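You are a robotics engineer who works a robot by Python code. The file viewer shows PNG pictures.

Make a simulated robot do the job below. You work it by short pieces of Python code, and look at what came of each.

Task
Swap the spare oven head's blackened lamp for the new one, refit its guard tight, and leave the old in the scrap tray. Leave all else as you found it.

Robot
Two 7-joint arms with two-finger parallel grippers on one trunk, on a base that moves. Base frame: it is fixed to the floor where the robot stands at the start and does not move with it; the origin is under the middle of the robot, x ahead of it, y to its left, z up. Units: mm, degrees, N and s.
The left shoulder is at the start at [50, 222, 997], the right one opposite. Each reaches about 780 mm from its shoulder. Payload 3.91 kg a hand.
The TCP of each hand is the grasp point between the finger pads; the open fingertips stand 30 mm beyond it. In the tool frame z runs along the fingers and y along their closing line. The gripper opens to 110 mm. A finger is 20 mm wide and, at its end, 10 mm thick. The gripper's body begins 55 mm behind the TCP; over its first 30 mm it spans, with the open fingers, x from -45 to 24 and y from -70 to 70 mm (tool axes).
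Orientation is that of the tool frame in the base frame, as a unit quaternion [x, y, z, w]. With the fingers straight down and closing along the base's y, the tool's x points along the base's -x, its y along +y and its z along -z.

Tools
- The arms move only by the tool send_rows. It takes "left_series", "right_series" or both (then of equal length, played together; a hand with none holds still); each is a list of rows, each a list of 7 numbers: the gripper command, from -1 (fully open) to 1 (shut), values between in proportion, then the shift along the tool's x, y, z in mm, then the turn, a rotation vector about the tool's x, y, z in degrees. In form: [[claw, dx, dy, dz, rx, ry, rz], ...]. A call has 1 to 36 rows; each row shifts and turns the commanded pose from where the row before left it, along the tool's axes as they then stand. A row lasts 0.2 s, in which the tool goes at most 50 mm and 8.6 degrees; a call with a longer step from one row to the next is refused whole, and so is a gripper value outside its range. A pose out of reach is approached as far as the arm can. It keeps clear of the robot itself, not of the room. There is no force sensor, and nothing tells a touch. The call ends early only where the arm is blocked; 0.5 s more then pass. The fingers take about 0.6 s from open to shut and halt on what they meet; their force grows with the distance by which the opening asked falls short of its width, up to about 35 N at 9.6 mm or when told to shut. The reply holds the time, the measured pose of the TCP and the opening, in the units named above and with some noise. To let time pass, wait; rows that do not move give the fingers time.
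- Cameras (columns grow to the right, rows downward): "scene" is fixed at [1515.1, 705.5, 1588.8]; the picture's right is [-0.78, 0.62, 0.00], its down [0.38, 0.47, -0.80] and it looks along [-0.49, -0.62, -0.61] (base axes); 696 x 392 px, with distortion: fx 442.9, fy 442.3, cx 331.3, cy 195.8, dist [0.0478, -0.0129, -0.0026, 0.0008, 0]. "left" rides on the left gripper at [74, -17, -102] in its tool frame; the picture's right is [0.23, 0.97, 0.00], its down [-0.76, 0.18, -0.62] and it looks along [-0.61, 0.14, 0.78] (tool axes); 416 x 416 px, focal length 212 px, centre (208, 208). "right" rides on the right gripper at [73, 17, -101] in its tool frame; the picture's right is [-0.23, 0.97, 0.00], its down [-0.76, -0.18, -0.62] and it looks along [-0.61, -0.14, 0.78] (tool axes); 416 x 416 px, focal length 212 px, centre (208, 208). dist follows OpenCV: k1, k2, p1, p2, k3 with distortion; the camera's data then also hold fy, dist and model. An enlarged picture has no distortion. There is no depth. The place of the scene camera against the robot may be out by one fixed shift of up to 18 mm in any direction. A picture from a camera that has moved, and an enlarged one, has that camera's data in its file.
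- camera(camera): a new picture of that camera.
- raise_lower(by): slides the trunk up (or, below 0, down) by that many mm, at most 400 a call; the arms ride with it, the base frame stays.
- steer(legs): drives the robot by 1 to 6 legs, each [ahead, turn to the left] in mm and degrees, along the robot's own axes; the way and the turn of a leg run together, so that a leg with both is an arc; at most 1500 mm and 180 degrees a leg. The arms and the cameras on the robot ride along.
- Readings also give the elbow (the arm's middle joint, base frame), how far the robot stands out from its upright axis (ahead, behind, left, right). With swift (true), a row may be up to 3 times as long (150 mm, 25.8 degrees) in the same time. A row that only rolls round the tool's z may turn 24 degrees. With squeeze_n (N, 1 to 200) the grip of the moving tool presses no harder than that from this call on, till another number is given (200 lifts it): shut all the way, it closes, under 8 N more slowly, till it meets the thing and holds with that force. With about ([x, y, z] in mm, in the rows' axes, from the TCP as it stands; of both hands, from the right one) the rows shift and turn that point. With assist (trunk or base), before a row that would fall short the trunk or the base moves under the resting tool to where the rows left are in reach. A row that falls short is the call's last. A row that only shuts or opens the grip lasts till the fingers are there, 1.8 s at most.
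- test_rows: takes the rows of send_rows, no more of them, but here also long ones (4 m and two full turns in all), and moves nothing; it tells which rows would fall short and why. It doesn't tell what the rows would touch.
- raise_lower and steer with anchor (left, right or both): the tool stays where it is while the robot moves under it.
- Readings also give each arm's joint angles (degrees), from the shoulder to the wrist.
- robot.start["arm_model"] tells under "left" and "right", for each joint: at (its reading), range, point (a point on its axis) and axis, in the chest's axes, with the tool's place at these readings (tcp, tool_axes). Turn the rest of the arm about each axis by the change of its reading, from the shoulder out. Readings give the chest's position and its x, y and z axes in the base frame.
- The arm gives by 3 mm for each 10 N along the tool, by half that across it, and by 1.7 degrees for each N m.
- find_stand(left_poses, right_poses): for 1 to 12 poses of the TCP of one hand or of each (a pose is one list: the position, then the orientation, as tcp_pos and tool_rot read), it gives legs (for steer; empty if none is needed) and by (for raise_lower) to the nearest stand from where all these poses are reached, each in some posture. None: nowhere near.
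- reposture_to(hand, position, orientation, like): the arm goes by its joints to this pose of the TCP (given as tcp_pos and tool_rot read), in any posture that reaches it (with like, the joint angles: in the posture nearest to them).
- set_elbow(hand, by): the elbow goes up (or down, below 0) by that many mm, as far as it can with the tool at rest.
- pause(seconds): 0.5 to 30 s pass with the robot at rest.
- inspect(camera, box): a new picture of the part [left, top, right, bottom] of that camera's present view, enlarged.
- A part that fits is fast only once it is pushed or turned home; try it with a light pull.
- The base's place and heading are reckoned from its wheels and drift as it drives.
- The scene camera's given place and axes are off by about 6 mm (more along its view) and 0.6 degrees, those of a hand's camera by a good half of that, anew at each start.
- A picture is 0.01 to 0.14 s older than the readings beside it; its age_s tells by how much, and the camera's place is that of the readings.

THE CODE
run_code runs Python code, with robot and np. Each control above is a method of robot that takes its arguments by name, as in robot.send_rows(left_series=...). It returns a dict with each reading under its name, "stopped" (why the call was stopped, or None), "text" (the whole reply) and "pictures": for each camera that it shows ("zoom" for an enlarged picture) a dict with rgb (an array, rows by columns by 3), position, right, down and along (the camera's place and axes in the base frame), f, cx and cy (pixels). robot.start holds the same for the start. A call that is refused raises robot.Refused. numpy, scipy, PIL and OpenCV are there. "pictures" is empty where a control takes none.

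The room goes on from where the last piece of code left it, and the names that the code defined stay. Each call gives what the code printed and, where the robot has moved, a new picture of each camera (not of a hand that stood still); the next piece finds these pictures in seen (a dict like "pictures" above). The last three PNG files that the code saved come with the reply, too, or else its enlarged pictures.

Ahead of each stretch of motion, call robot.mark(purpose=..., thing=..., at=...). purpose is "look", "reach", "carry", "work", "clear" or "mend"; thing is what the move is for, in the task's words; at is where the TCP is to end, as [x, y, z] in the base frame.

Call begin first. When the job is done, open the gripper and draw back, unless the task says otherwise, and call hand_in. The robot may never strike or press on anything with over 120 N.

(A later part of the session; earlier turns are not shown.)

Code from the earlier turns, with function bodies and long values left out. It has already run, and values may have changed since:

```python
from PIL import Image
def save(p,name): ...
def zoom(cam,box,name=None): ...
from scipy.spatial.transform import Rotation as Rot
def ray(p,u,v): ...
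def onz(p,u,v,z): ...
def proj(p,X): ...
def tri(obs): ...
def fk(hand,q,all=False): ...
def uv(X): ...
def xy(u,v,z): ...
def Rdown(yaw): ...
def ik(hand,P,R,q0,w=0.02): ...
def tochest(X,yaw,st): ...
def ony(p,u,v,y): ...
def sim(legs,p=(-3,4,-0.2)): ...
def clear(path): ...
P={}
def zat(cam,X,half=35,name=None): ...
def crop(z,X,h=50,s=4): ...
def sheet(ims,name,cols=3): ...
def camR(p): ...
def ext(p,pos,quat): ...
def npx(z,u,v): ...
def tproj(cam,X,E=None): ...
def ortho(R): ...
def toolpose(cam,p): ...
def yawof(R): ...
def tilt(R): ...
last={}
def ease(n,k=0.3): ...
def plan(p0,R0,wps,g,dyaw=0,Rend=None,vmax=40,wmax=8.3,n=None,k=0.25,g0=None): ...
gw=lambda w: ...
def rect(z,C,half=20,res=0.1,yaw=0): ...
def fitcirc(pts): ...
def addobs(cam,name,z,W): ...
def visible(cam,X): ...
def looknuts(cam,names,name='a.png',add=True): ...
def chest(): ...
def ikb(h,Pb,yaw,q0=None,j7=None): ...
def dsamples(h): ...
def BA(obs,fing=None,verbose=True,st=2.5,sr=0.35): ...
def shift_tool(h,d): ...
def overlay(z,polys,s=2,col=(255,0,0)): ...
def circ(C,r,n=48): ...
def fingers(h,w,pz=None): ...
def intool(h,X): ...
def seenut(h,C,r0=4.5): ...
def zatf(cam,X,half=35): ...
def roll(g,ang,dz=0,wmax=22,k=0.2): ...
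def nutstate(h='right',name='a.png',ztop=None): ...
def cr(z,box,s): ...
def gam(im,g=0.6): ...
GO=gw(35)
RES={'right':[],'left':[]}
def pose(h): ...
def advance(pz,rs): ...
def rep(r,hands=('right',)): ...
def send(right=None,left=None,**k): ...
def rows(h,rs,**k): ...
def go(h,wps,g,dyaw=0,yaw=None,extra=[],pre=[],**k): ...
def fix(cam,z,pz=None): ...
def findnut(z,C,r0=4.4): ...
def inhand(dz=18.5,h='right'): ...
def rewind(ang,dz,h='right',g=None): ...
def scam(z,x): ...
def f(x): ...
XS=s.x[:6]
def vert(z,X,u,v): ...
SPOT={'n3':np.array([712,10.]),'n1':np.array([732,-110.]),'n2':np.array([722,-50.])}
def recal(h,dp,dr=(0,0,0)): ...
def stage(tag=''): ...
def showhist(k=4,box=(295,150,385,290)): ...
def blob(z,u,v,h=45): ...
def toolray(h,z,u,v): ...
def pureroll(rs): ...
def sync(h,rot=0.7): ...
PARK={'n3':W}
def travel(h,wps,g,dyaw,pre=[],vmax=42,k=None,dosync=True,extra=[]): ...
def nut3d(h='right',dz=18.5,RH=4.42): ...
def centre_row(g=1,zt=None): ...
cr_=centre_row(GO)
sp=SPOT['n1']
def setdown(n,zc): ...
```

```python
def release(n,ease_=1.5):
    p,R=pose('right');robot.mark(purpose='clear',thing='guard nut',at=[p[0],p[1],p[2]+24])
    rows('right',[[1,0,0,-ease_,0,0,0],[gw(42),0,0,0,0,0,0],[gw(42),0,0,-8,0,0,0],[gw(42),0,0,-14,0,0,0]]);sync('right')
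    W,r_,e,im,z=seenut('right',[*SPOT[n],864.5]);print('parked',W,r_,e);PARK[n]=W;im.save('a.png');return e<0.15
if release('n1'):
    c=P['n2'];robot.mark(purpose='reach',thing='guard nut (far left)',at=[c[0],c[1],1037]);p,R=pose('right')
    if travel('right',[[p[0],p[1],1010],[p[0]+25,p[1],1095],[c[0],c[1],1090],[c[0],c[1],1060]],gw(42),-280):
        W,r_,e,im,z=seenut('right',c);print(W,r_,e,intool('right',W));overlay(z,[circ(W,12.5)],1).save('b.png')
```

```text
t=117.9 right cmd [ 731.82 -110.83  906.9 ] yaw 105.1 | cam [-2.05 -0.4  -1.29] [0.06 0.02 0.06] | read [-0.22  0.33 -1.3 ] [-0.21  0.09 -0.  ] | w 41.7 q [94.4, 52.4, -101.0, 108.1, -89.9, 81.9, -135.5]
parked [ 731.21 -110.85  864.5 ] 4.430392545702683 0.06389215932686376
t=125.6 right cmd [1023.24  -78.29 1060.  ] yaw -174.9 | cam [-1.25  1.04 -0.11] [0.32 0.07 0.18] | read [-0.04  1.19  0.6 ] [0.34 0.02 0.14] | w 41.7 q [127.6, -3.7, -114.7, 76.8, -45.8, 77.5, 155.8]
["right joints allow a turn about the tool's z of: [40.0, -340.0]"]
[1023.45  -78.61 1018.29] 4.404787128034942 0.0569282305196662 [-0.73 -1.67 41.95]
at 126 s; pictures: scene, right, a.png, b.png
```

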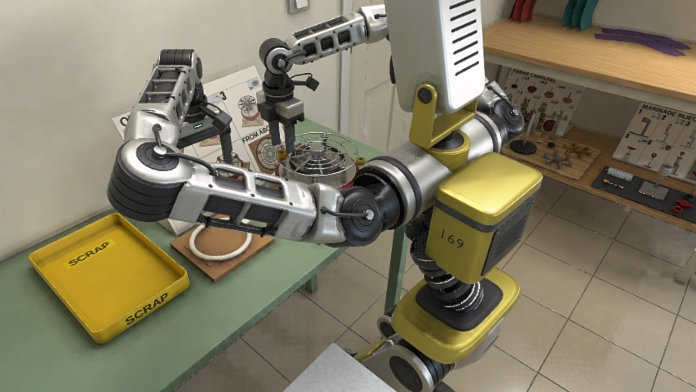

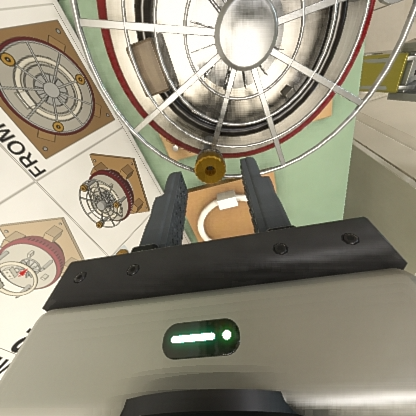

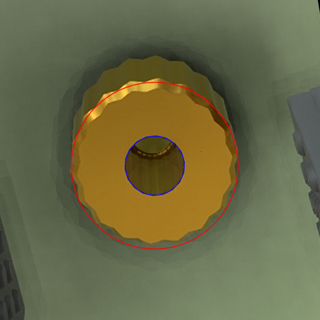

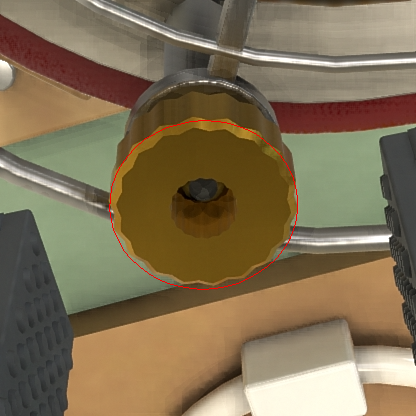

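```python
ZK=[fix('right',zoom('right',[200,0,290,90])),fix('right',zoom('right',[105,25,195,115]))]
P['n2']=W.copy();c=P['n2']
go('right',[[c[0],c[1],1048],[c[0],c[1],1036.5]],gw(35),dyaw=-34,vmax=10)
cr_=centre_row(GO);print(cr_,[l for l in last['text'].split('\n') if 'allow' in l])
for a in (-362,-368,-374):print(a,robot.test_rows(right_series=[[1,0,0,0,0,0,a/20]]*20)['text'])
sheet([Image.fromarray(z['rgb']) for z in ZK],'a.png',2)
```

```text
t=127.2 right cmd [1023.45  -78.61 1036.5 ] yaw 151.2 | cam [ 0.33  0.61 -0.36] [-0.    0.11 -0.12] | read [0.45 0.11 0.2 ] [-0.   0.  -0.1] | w 34.5 q [141.5, -16.6, -138.9, 78.2, -15.7, 63.3, 172.3]
  nut in tool [ 0.65  0.33 18.5 ] r 4.436 e 0.06 by size [ 0.93  0.38 18.05]
[0.36363636363636365, np.float64(0.0), np.float64(0.0), 0, 0, 0, 0] ["right joints allow a turn about the tool's z of: [0.0, -360.0]"]
-362 every row is in reach
-368 every row is in reach
-374 every row is in reach
at 127 s; pictures: scene, right, a.png
```

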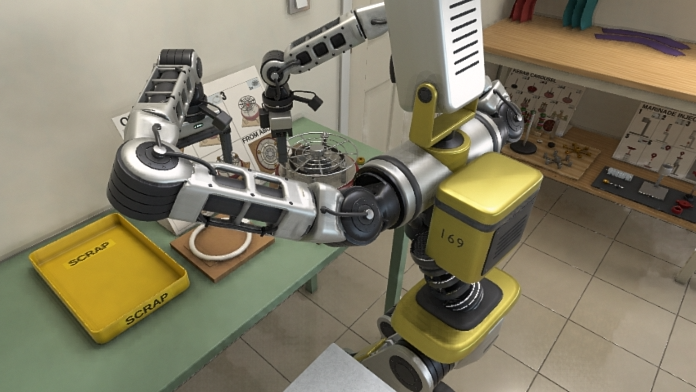

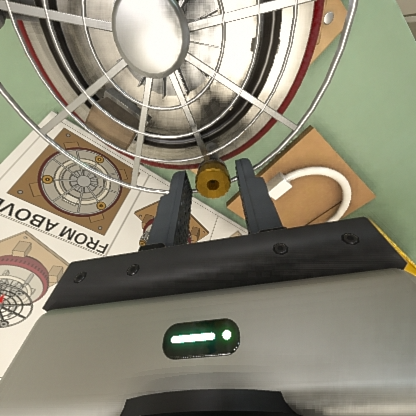

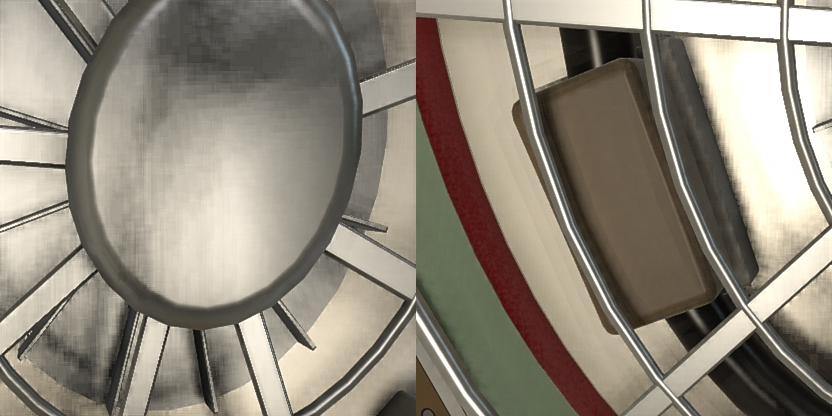

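```python
robot.mark(purpose='work',thing='guard nut (far left): unscrew',at=[c[0],c[1],1042])
rows('right',[[1,0,0,0,0,0,0]]+roll(1,-372,dz=-0.8,wmax=23.5,k=0.15));stage()
for i in range(2):
    rows('right',[[GO,0,0,0,0,0,0]]+roll(GO,371,wmax=23.5,k=0.15))
    cr_=centre_row(GO)
    rows('right',([cr_] if np.any(cr_[1:]) else [])+[[1,0,0,0,0,0,0]]+roll(1,-372,dz=-0.9 if i==0 else -3.5,wmax=23.5,k=0.15));stage()
showhist(3,(0,80,100,220))
```

```text
t=131.8 right cmd [1023.45  -78.61 1037.3 ] yaw 163.2 | cam [ 0.71 -0.17 -0.19] [0.02 0.36 0.08] | read [ 0.95 -0.69 -0.3 ] [ 0.05  0.34 -0.16] | w 23.6 q [103.6, 0.1, -87.7, 77.7, -77.1, 95.4, -170.6]
 nut in tool [ 0.75  0.21 18.5 ] r 4.44 e 0.04 world [1022.79  -78.19 1018.8 ]
t=136.4 right cmd [1023.45  -78.61 1037.3 ] yaw 152.2 | cam [ 1.27 -1.25  0.68] [-0.22  0.15 -0.17] | read [ 1.05 -1.19  0.  ] [-0.11  0.03 -0.12] | w 34.5 q [140.6, -15.5, -137.3, 78.0, -18.3, 63.9, 173.0]
  nut in tool [ 1.37  0.47 18.5 ] r 4.420 e 0.04 by size [ 1.37  0.47 18.5 ]
t=141.2 right cmd [1022.41  -78.06 1038.2 ] yaw 164.2 | cam [0.35 0.13 0.2 ] [ 0.   -0.06  0.12] | read [ 1.19 -0.94 -0.2 ] [-0.13 -0.1   0.24] | w 23.8 q [104.4, 0.7, -88.7, 78.5, -76.2, 94.2, -171.5]
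 nut in tool [-0.37  0.2  18.5 ] r 4.43 e 0.07 world [1022.83  -77.97 1019.7 ]
t=145.8 right cmd [1022.41  -78.06 1038.2 ] yaw 153.2 | cam [ 0.04 -0.44  0.05] [-0.09  0.06 -0.14] | read [ 0.99 -1.04 -0.3 ] [-0.11  0.03 -0.18] | w 34.8 q [140.3, -14.6, -136.5, 78.5, -19.5, 64.1, 172.7]
  nut in tool [-0.53  0.66 18.5 ] r 4.407 e 0.06 by size [-0.77  0.62 18.87]
t=150.6 right cmd [1023.17  -78.45 1041.7 ] yaw 165.2 | cam [ 1.24 -0.11  0.38] [-0.15 -0.14  0.11] | read [ 1.63 -0.05  0.2 ] [-0.13 -0.1   0.16] | w 23.0 q [104.5, 0.5, -88.0, 78.1, -76.4, 94.8, -172.5]
 nut in tool [ 0.46  0.27 18.5 ] r 4.42 e 0.07 world [1022.8   -78.07 1023.2 ]
at 151 s; pictures: scene, right, a.png, b.png
```

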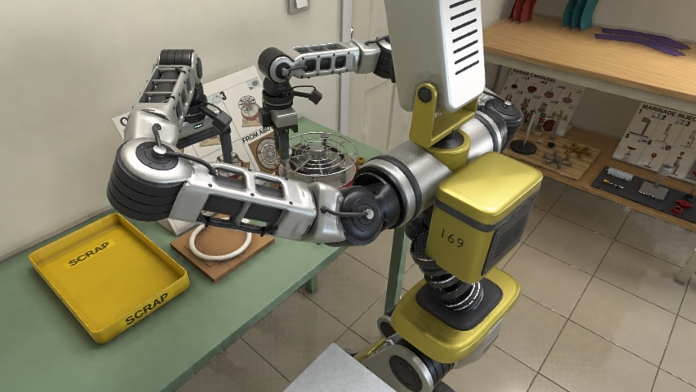

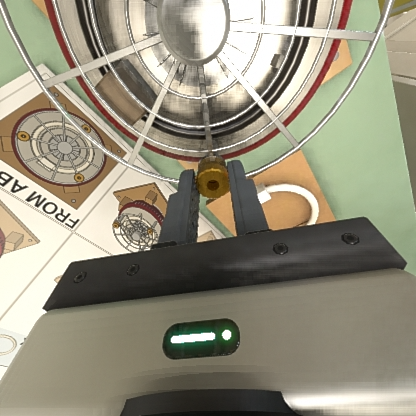

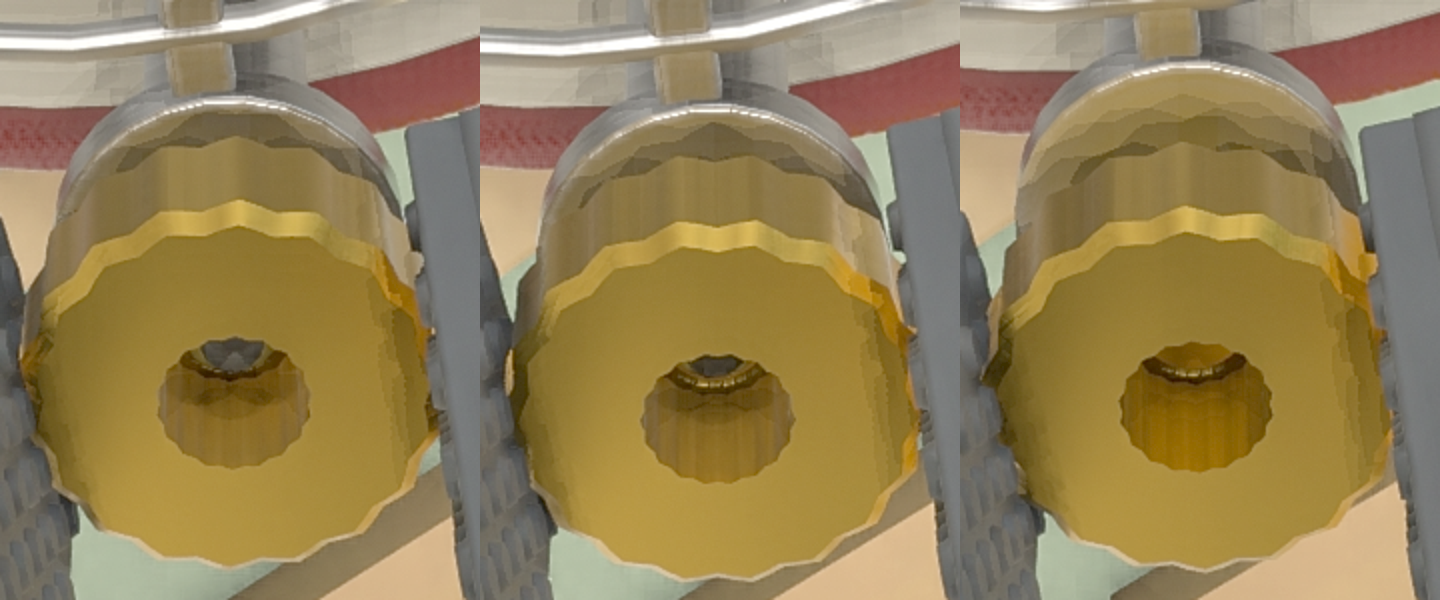

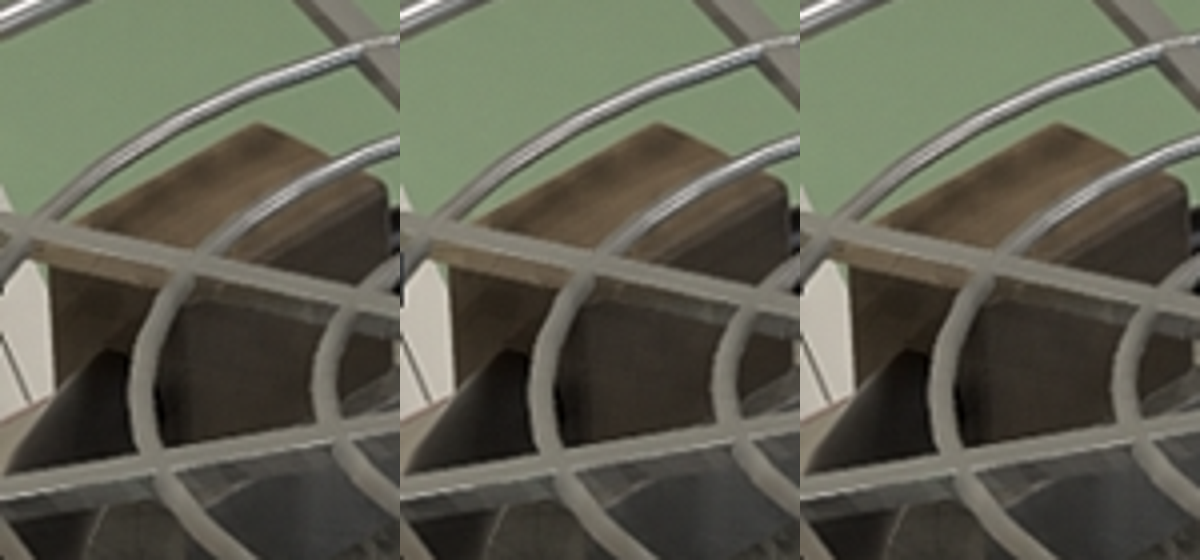

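```python
sp=SPOT['n2'];robot.mark(purpose='carry',thing='guard nut (far left)',at=[sp[0],sp[1],883])
rows('right',[[1,0,0,-1.6,0,0,2.5]]*6);stage();zoom('right',[170,130,256,216],'a.png');zoom('scene',[250,125,360,187],'b.png')
```

```text
t=152.2 right cmd [1023.17  -78.45 1051.3 ] yaw 150.2 | cam [ 1.39  0.67 -0.04] [-0.17 -0.07  0.18] | read [ 0.93 -0.75  1.1 ] [-0.28 -0.16  0.21] | w 23.0 q [106.0, 0.2, -88.1, 77.3, -75.0, 95.2, -158.0]
 nut in tool [ 0.46  0.27 18.5 ] r 4.41 e 0.06 world [1022.91  -77.99 1032.8 ]
at 152 s; pictures: scene, right, a.png, b.png
```

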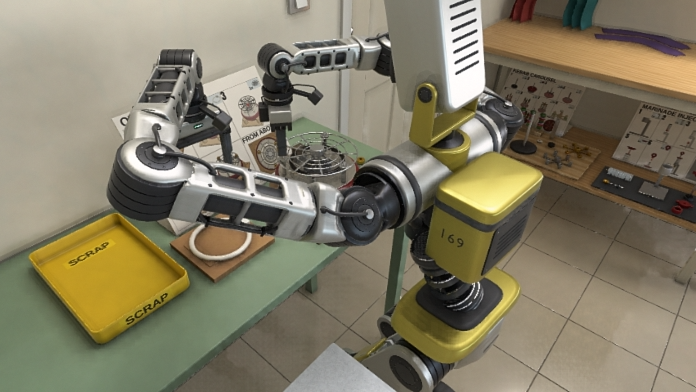

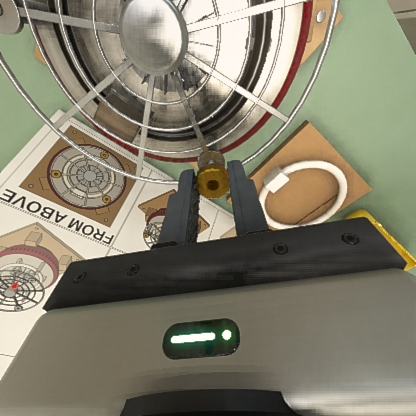

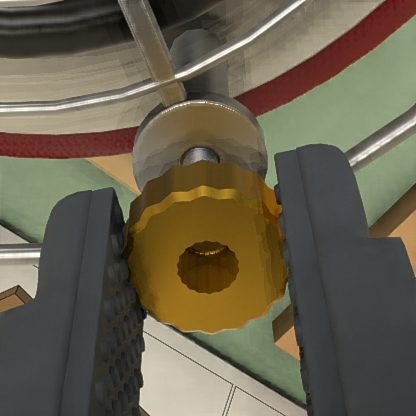

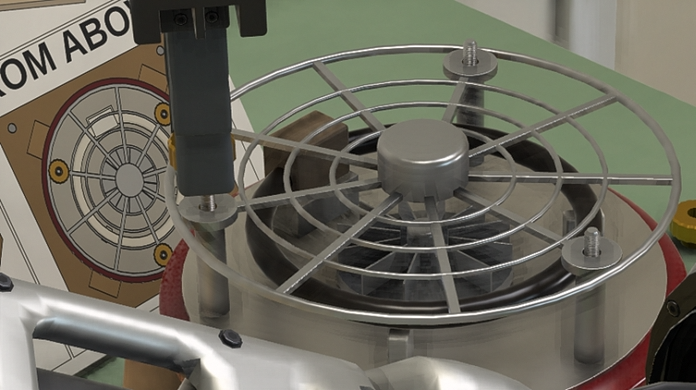

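```python
sync('right');setdown('n2',883.3)
```

```text
t=155.8 right cmd [722.  -50.  890.3] yaw 105.0 | cam [1.7  0.56 3.98] [ 0.19  0.13 -0.2 ] | read [0.5 1.3 3.1] [ 0.3   0.2  -0.21] | w 23.0 q [89.8, 60.0, -99.1, 122.4, -94.9, 82.4, -127.7]
["right joints allow a turn about the tool's z of: [300.0, -40.0]"]
t=156.6 right cmd [723.07 -49.03 881.3 ] yaw 104.9 | cam [-0.61 -0.41  2.6 ] [-0.15  0.05 -0.13] | read [-2.07 -0.37  1.9 ] [-0.12  0.13 -0.15] | w 23.0 q [90.8, 59.7, -102.0, 122.1, -95.8, 80.4, -127.5]
 nut in tool [ 0.47  0.23 18.5 ] r 4.42 e 0.06 world [723.14 -48.46 862.8 ]
at 157 s; pictures: scene, right, 357_zoom.png
```

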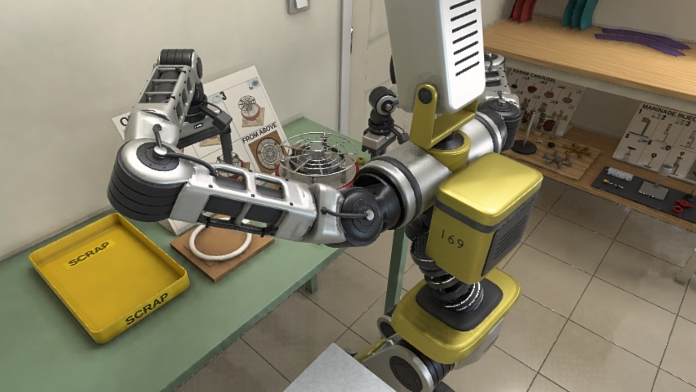

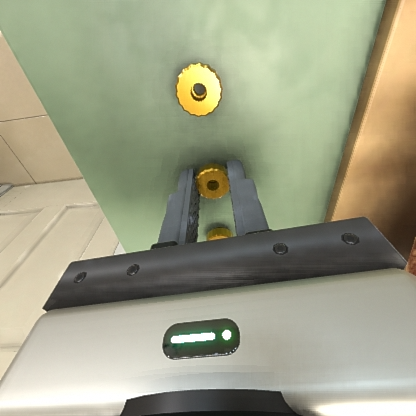

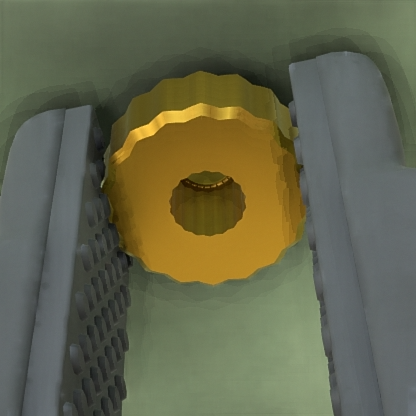

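```python
if release('n2'):
    K=np.array([942.1,-47.7,1016.5]);robot.mark(purpose='reach',thing='guard',at=[K[0],K[1],1036]);p,R=pose('right')
    travel('right',[[p[0],p[1],1010],[p[0]+25,p[1],1095],[K[0],K[1],1090],[K[0],K[1],1062]],gw(56),106-yawof(R))
    zk=fix('right',zatf('right',K,45));overlay(zk,[circ(K,17.5),circ(K-[0,0,14],17.5)]+fingers('right',56)).save('a.png')
    zs=scam(zoom('scene',[270,115,380,177]),XS);overlay(zs,[circ(K,17.5),circ(K-[0,0,14],17.5)]+fingers('right',56)+[circ([*P[n][:2],1002.8],12.5) for n in ('n1','n2','n3')]).save('b.png')
```

```text
t=158.0 right cmd [723.12 -49.1  904.8 ] yaw 104.9 | cam [ 0.15  0.47 -2.91] [-0.14  0.08 -0.3 ] | read [ 0.28 -0.3  -2.  ] [-0.21  0.2  -0.15] | w 41.9 q [92.7, 60.0, -100.2, 122.9, -93.3, 82.9, -127.3]
parked [722.05 -49.26 864.5 ] 4.439500189273409 0.05349678428382028
t=161.1 right cmd [ 942.1  -47.7 1062. ] yaw 106.0 | cam [-2.87  1.01 -2.33] [0.12 0.14 0.13] | read [-3.3 -0.2 -2.8] [0.23 0.11 0.1 ] | w 55.4 q [109.1, 17.4, -88.5, 99.2, -70.6, 94.1, -109.0]
["right joints allow a turn about the tool's z of: [320.0, -60.0]"]
at 161 s; pictures: scene, right, a.png, b.png
```

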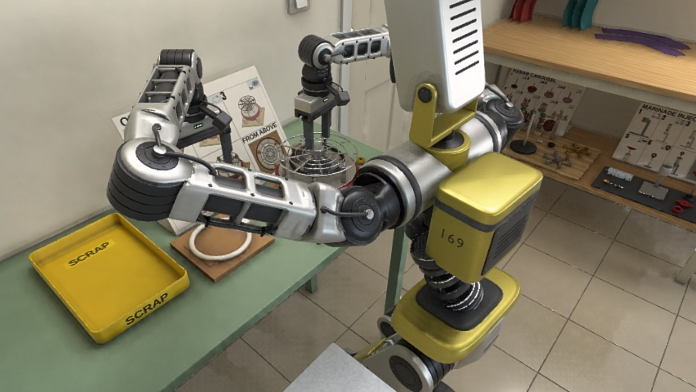

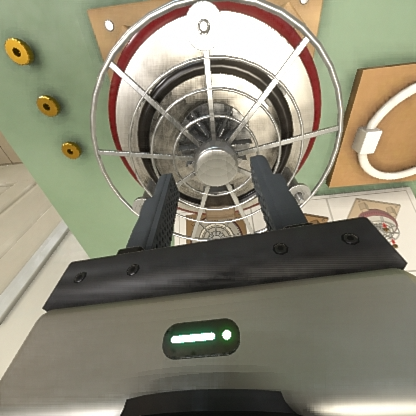

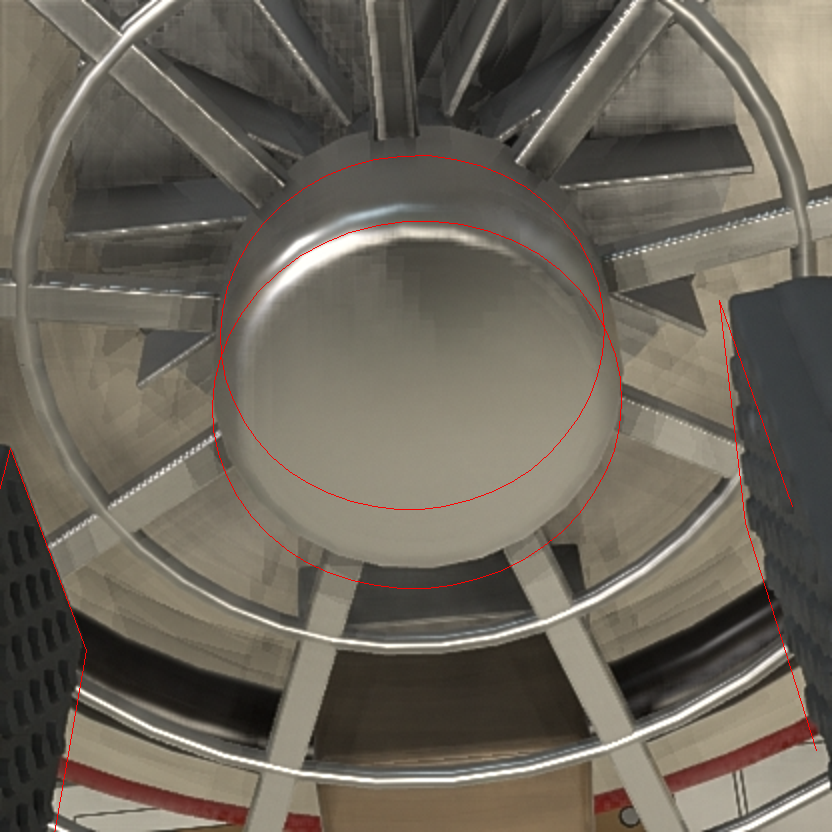

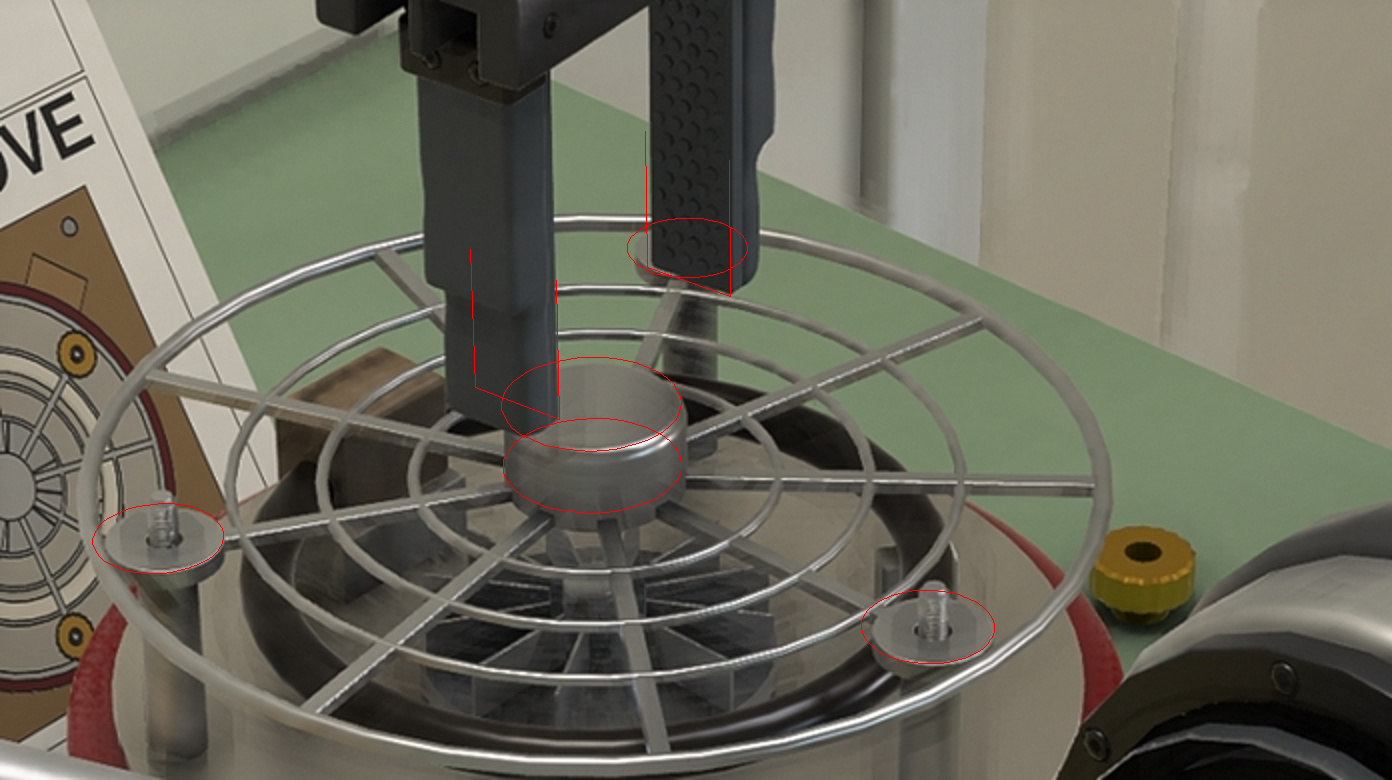

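```python
K=np.array([942.0,-47.0,1014.5])
go('right',[[K[0],K[1],1047],[K[0],K[1],1035]],gw(50),vmax=10);sync('right')
zk=fix('right',zatf('right',K,45));p,R=pose('right');Kt=np.array([p[0],p[1],1014.5]);overlay(zk,[circ(Kt,17.5),circ(Kt-[0,0,15],17.5)]+fingers('right',50)).save('a.png')
zs=scam(zoom('scene',[270,115,380,177]),XS);overlay(zs,fingers('right',50)).save('b.png')
```

```text
t=162.2 right cmd [ 942.  -47. 1035.] yaw 106.1 | cam [2.21 0.55 1.49] [0.27 0.07 0.02] | read [ 2.5 -0.8  0.9] [0.23 0.11 0.02] | w 49.9 q [107.5, 16.7, -91.0, 100.3, -72.6, 91.0, -108.2]
at 162 s; pictures: scene, right, a.png, b.png
```

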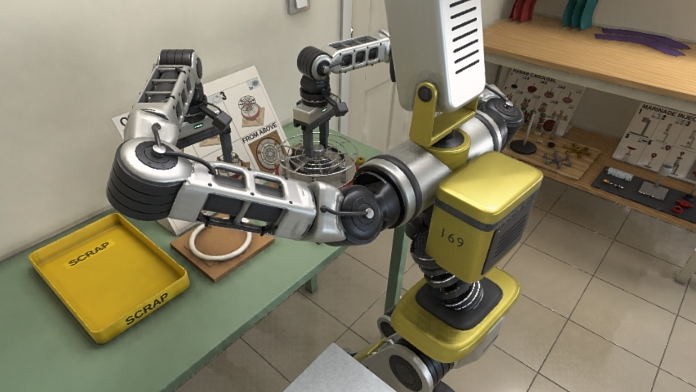

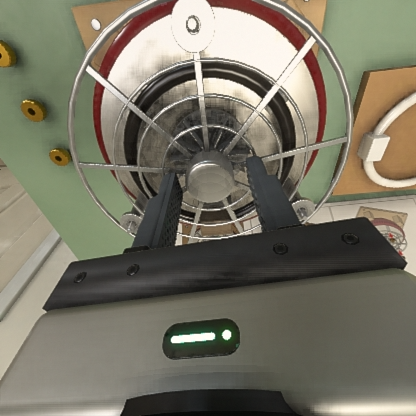

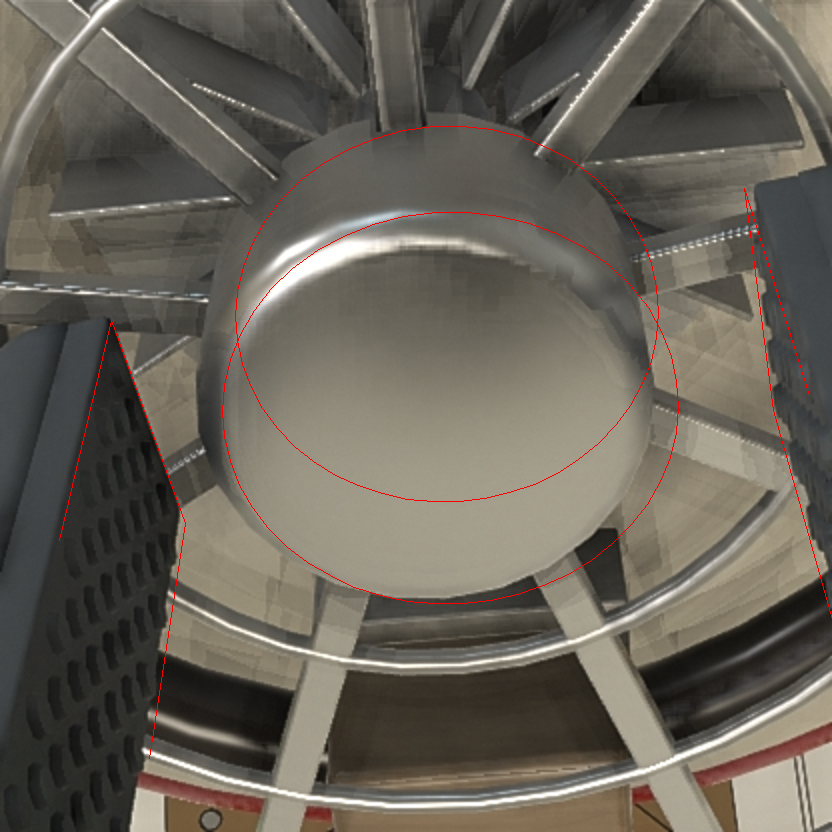

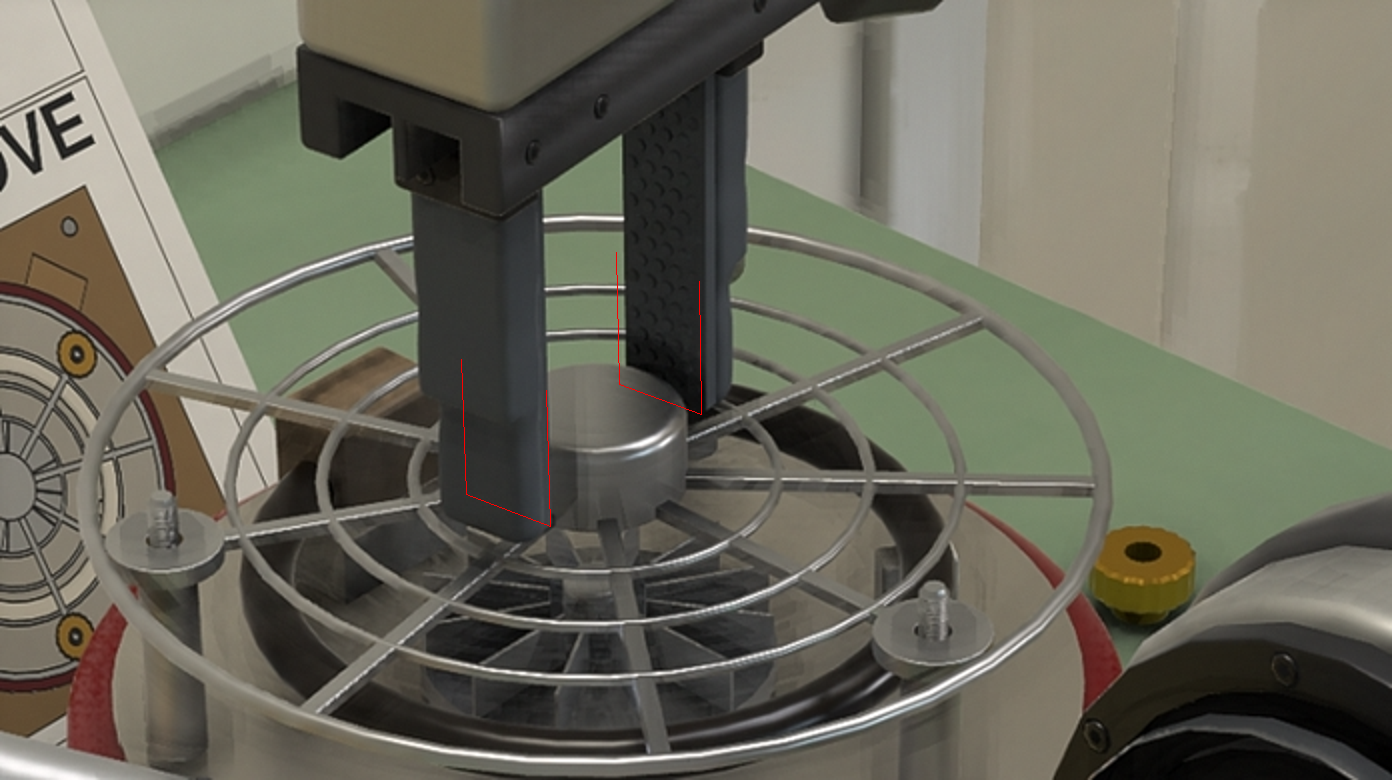

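```python
cum=np.zeros(3);X=RES['right']
for i,x in enumerate(X):
    if not np.any(x[1:]): cum=cum+(X[i-1][1:4]+X[i-1][4:7])/2;continue
    if abs(x[0]-64.5)<.01: cum=cum+np.array([0.7,2.6,-3.2])
    print(x[0],(x[1:4]+x[4:7])/2+cum)
print(cum)
```

```text
39.3 [-0.24  0.11 -2.36]
43.9 [-0.75  1.6   0.14]
48.3 [-0.72  0.69 -2.27]
52.8 [ 0.75  0.67 -1.08]
57.2 [-0.48  0.14 -1.85]
60.7 [-1.15 -0.39 -2.75]
63.6 [ 0.34  2.13 -3.51]
64.5 [-0.13  2.31 -4.02]
65.0 [-0.19  2.26 -3.91]
65.8 [-0.88  1.64 -2.46]
66.5 [ 0.76  1.5  -2.06]
67.1 [ 0.75  1.2  -2.63]
67.8 [ 1.28  0.1  -2.72]
70.8 [ 2.05 -0.79 -2.6 ]
71.6 [ 0.51  0.44 -1.04]
72.1 [0.57 0.03 0.3 ]
73.7 [-1.75 -2.03  0.55]
81.1 [ 0.64 -0.57 -2.48]
82.6 [-1.17  0.45 -1.27]
87.1 [-0.44 -0.37 -1.92]
91.4 [-0.1  -0.29 -1.02]
95.9 [-0.37  0.14 -0.14]
100.4 [ 0.03  0.22 -1.09]
105.0 [-0.66 -0.14 -2.97]
108.5 [-1.61 -0.35 -0.86]
111.6 [-0.55  0.36 -2.14]
113.1 [ 0.54  0.1  -0.17]
115.7 [ 0.38 -0.73 -0.78]
116.5 [-0.74 -0.39  1.6 ]
117.9 [-0.76 -0.77 -2.08]
125.6 [-1.4   0.34 -1.83]
127.2 [-1.01  0.71 -1.91]
131.8 [-0.57 -0.09 -2.07]
136.4 [-0.24 -0.87 -1.49]
141.2 [-0.63 -0.06 -1.83]
145.8 [-0.89 -0.39 -1.95]
150.6 [ 0.03  0.26 -1.54]
152.2 [-0.24  0.3  -1.3 ]
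155.8 [0.85 1.23 2.24]
156.6 [-0.49  0.85  4.49]
158.0 [ 1.07  1.32 -0.22]
161.1 [-2.02  1.72 -2.78]
162.2 [ 0.34  1.6  -1.59]
[ 0.34  1.6  -1.59]
at 162 s; pictures: none, as the robot has not moved
```

```python
rows('right',[[gw(50),0.4,-1.9,0.8,0,0,0],[1,0,0,0,0,0,0]])
GREF=pose('right');GACT=(GREF[0]+(RES['right'][-1][1:4]+RES['right'][-1][4:7])/2,GREF[1]);print(GACT[0])
EB={'n3':[160,0,230,70],'n1':[100,185,170,255],'n2':[270,175,340,245]}
GZ={n:zoom('right',b) for n,b in EB.items()};GS=zoom('scene',[270,115,380,177],'b.png')
sheet([Image.fromarray(GZ[n]['rgb']) for n in EB],'a.png')
```

```text
t=163.3 right cmd [ 942.42  -47.26 1035.4 ] yaw 106.1 | cam [-0.12 -0.27  0.47] [-0.18 -0.25 -0.04] | read [ 0.18 -1.04  1.5 ] [-0.22 -0.32  0.  ] | w 33.6 q [107.5, 17.3, -91.0, 100.8, -72.9, 90.8, -108.3]
[ 942.45  -47.92 1036.38]
at 163 s; pictures: scene, right, b.png, a.png
```

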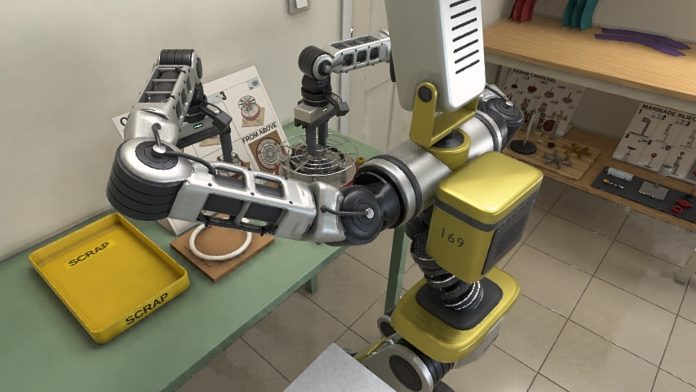

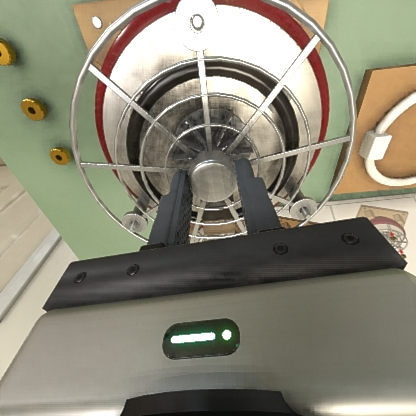

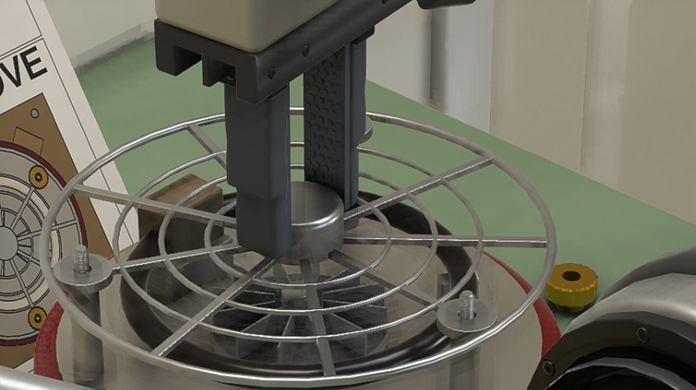

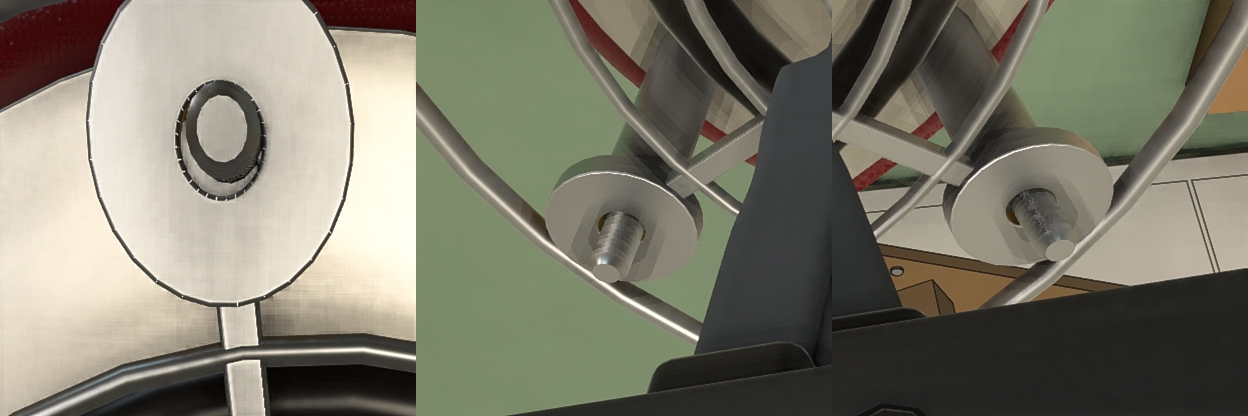

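```python
robot.mark(purpose='carry',thing='guard',at=[715,-20,1120])
def eyes(name='a.png'):
    Z={n:zoom('right',b) for n,b in EB.items()};sheet([Image.fromarray(Z[n]['rgb']) for n in EB],name);return Z
rows('right',[[1,0,0,-1.6,0,0,0]]*5);GZ1=eyes();zoom('scene',[270,115,380,177],'b.png')
```

```text
t=164.8 right cmd [ 942.43  -47.29 1043.4 ] yaw 106.1 | cam [-0.38 -0.42  2.05] [-0.17 -0.26  0.05] | read [-0.53 -2.11  1.  ] [-0.22 -0.32  0.  ] | w 33.6 q [108.2, 17.3, -90.2, 100.2, -72.1, 91.7, -108.6]
at 165 s; pictures: scene, right, a.png, b.png
```

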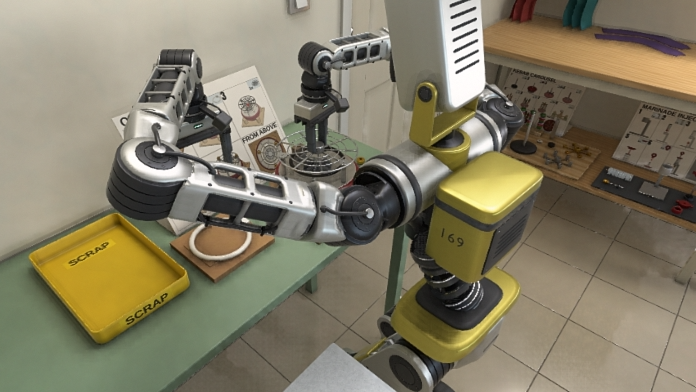

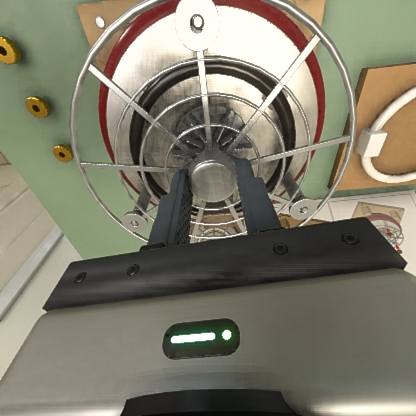

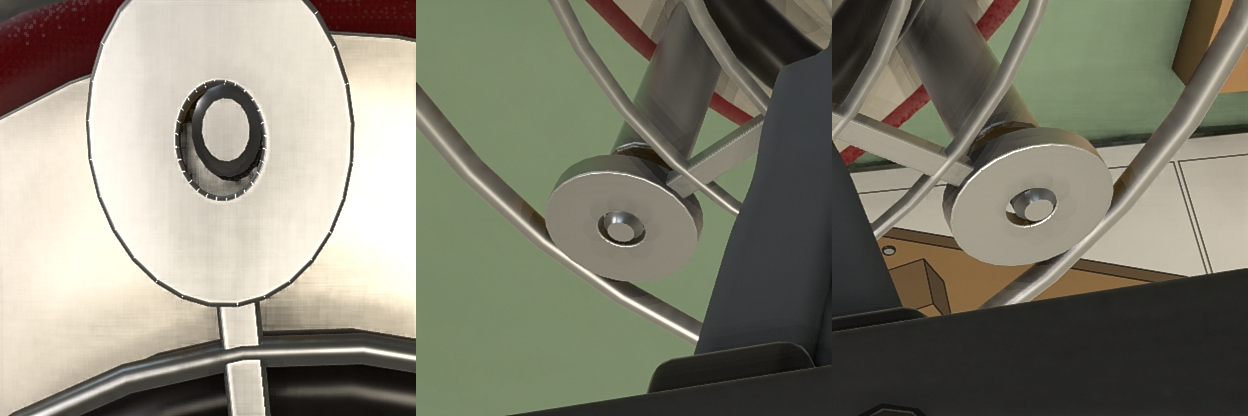

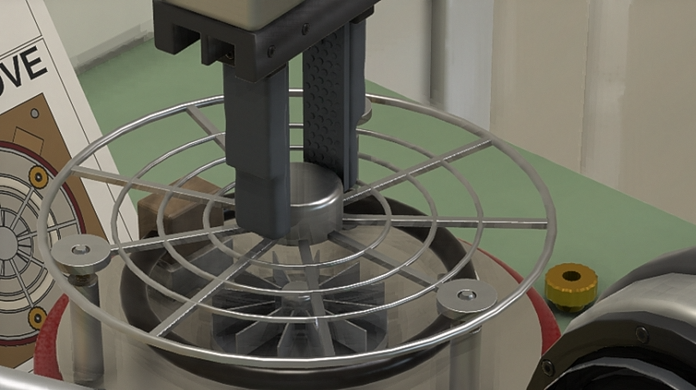

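```python
rows('right',[[1,0,0,-2.0,0,0,0]]*5);GZ2=eyes();GS2=zoom('scene',[270,115,380,177],'b.png');GHOV=pose('right')
```

```text
t=166.1 right cmd [ 942.44  -47.32 1053.4 ] yaw 106.1 | cam [-0.24 -0.43  1.78] [-0.19 -0.25 -0.04] | read [-1.44 -1.58  0.9 ] [-0.22 -0.32  0.  ] | w 33.6 q [108.9, 17.2, -89.5, 99.8, -71.2, 92.7, -108.6]
at 166 s; pictures: scene, right, a.png, b.png
```

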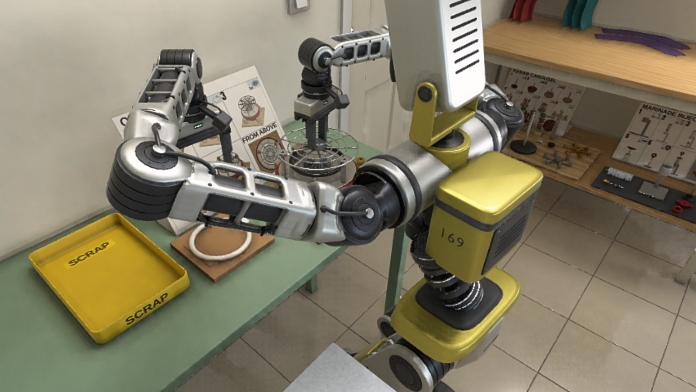

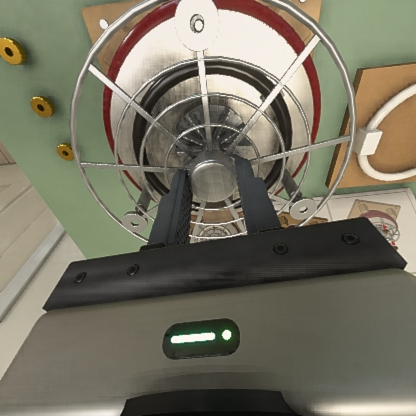

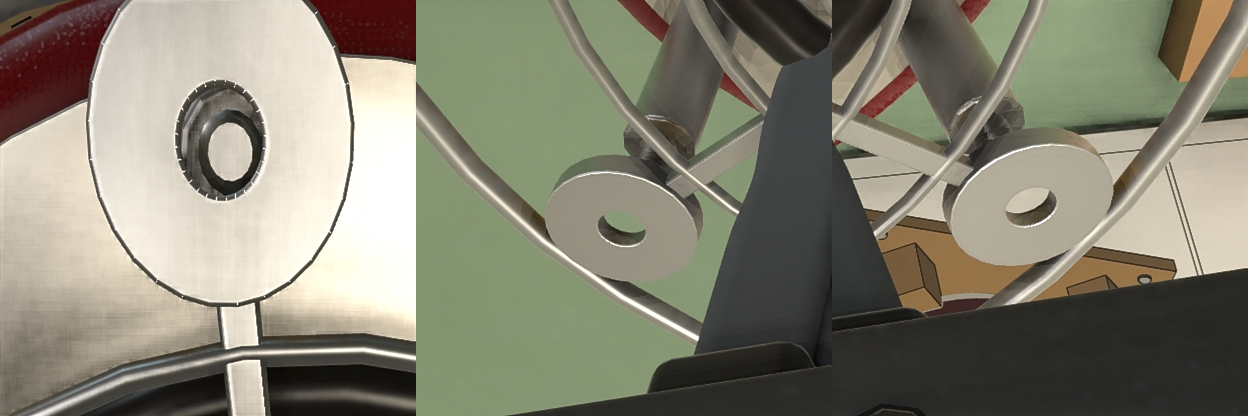

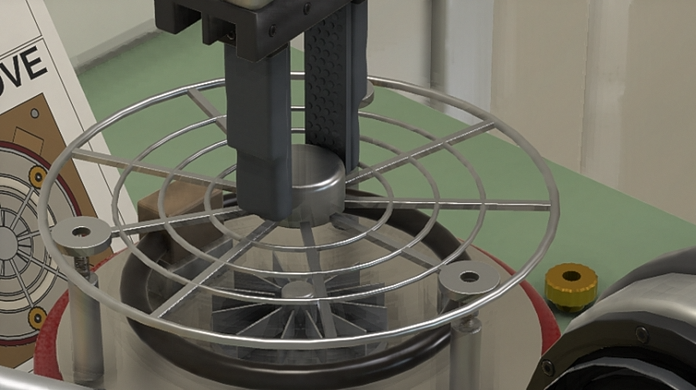

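```python
NL0=fix('left',zoom('left',[110,10,270,170]));NL0p=fix('left',zoom('left',[112,68,182,138]))
robot.mark(purpose='reach',thing='blackened lamp (guard held aside)',at=[953,-115,1070])
pl,Rl=pose('left');pr,Rr_=pose('right')
ll=plan(pl,Rl,[[1100,-85,1100],[953,-115,1095],[953,-115,1070]],gw(56),dyaw=9.1-yawof(Rl),vmax=35)
rr=plan(pr,Rr_,[[pr[0],pr[1],1100],[720,-90,1110]],1,dyaw=10,Rend=Rot.from_euler('z',10,degrees=True).as_matrix()@Rr_,n=len(ll)-2)
ll+=[[gw(56),0,0,0,0,0,0]];rr+=[[1,0,0,0,0,0,0]]*3
print(len(ll),robot.test_rows(left_series=ll,right_series=rr)['text'],np.abs(np.array(rr)[:,1:4]).max())
send(right=rr,left=ll);print(last['left_elbow'])
```

```text
15 every row is in reach 28.283641666445313
t=169.5 right cmd [ 720.  -90. 1110.] yaw 116.1 | cam [ 1.05 -0.16  0.92] [-0.2  -0.21  0.08] | read [ 1.2 -1.7 -0.8] [-0.16 -0.09  0.05] | w 33.6 q [112.3, 51.9, -85.2, 103.4, -70.6, 107.9, -146.7]
t=169.5 left cmd [ 953. -115. 1070.] yaw 9.1 | cam [ 2.56 -3.02 -0.16] [-0.14 -0.22  0.12] | read [ 1.3 -4.  -0.2] [-0.09 -0.35  0.08] | w 55.5 q [118.1, 10.0, -103.7, 79.7, 118.5, -87.6, -19.4]
[1197.4, 36.1, 1265.6]
at 169 s; pictures: scene, right, left, 397_zoom.png, 398_zoom.png
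```

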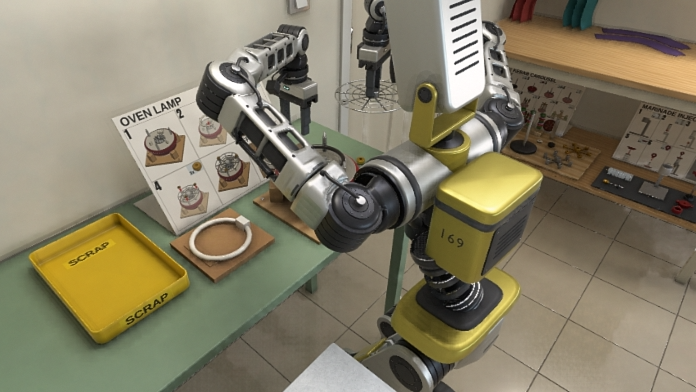

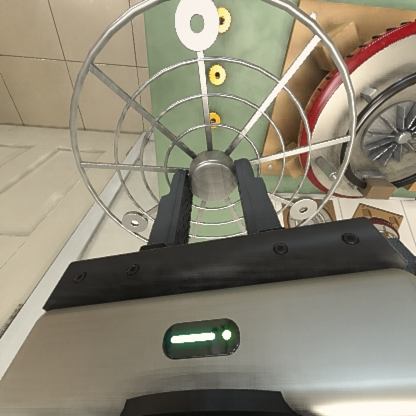

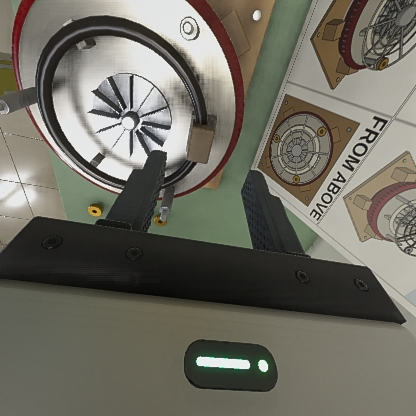

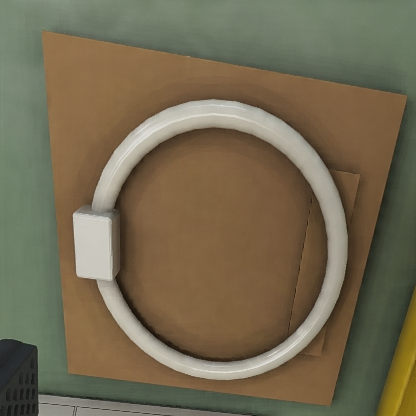

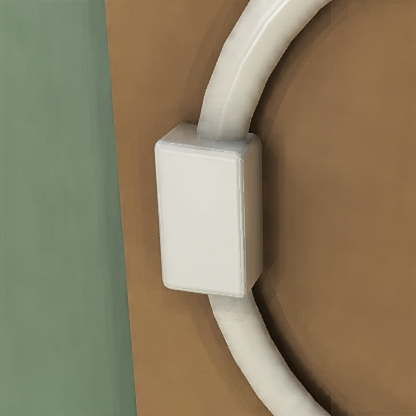

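```python
def act(h):
    x=RES[h][-1];p,R=pose(h);return p+(x[1:4]+x[4:7])/2,Rot.from_rotvec((x[7:10]+x[10:13])/2,degrees=True).as_matrix()@R
def fz(h,box): return fix(h,zoom(h,box),act(h))
OL0=fz('left',[165,105,235,175]);OR0=fz('right',[340,152,410,222]);OLf=fz('left',[20,0,250,230])
sheet([gam(cr(OL0,(0,0,416,416),2),.7),gam(cr(OR0,(0,0,416,416),2),.7)],'a.png',2);cr(OLf,(0,0,416,416),2).save('b.png')
```

```text
at 169 s; pictures: a.png, b.png
```

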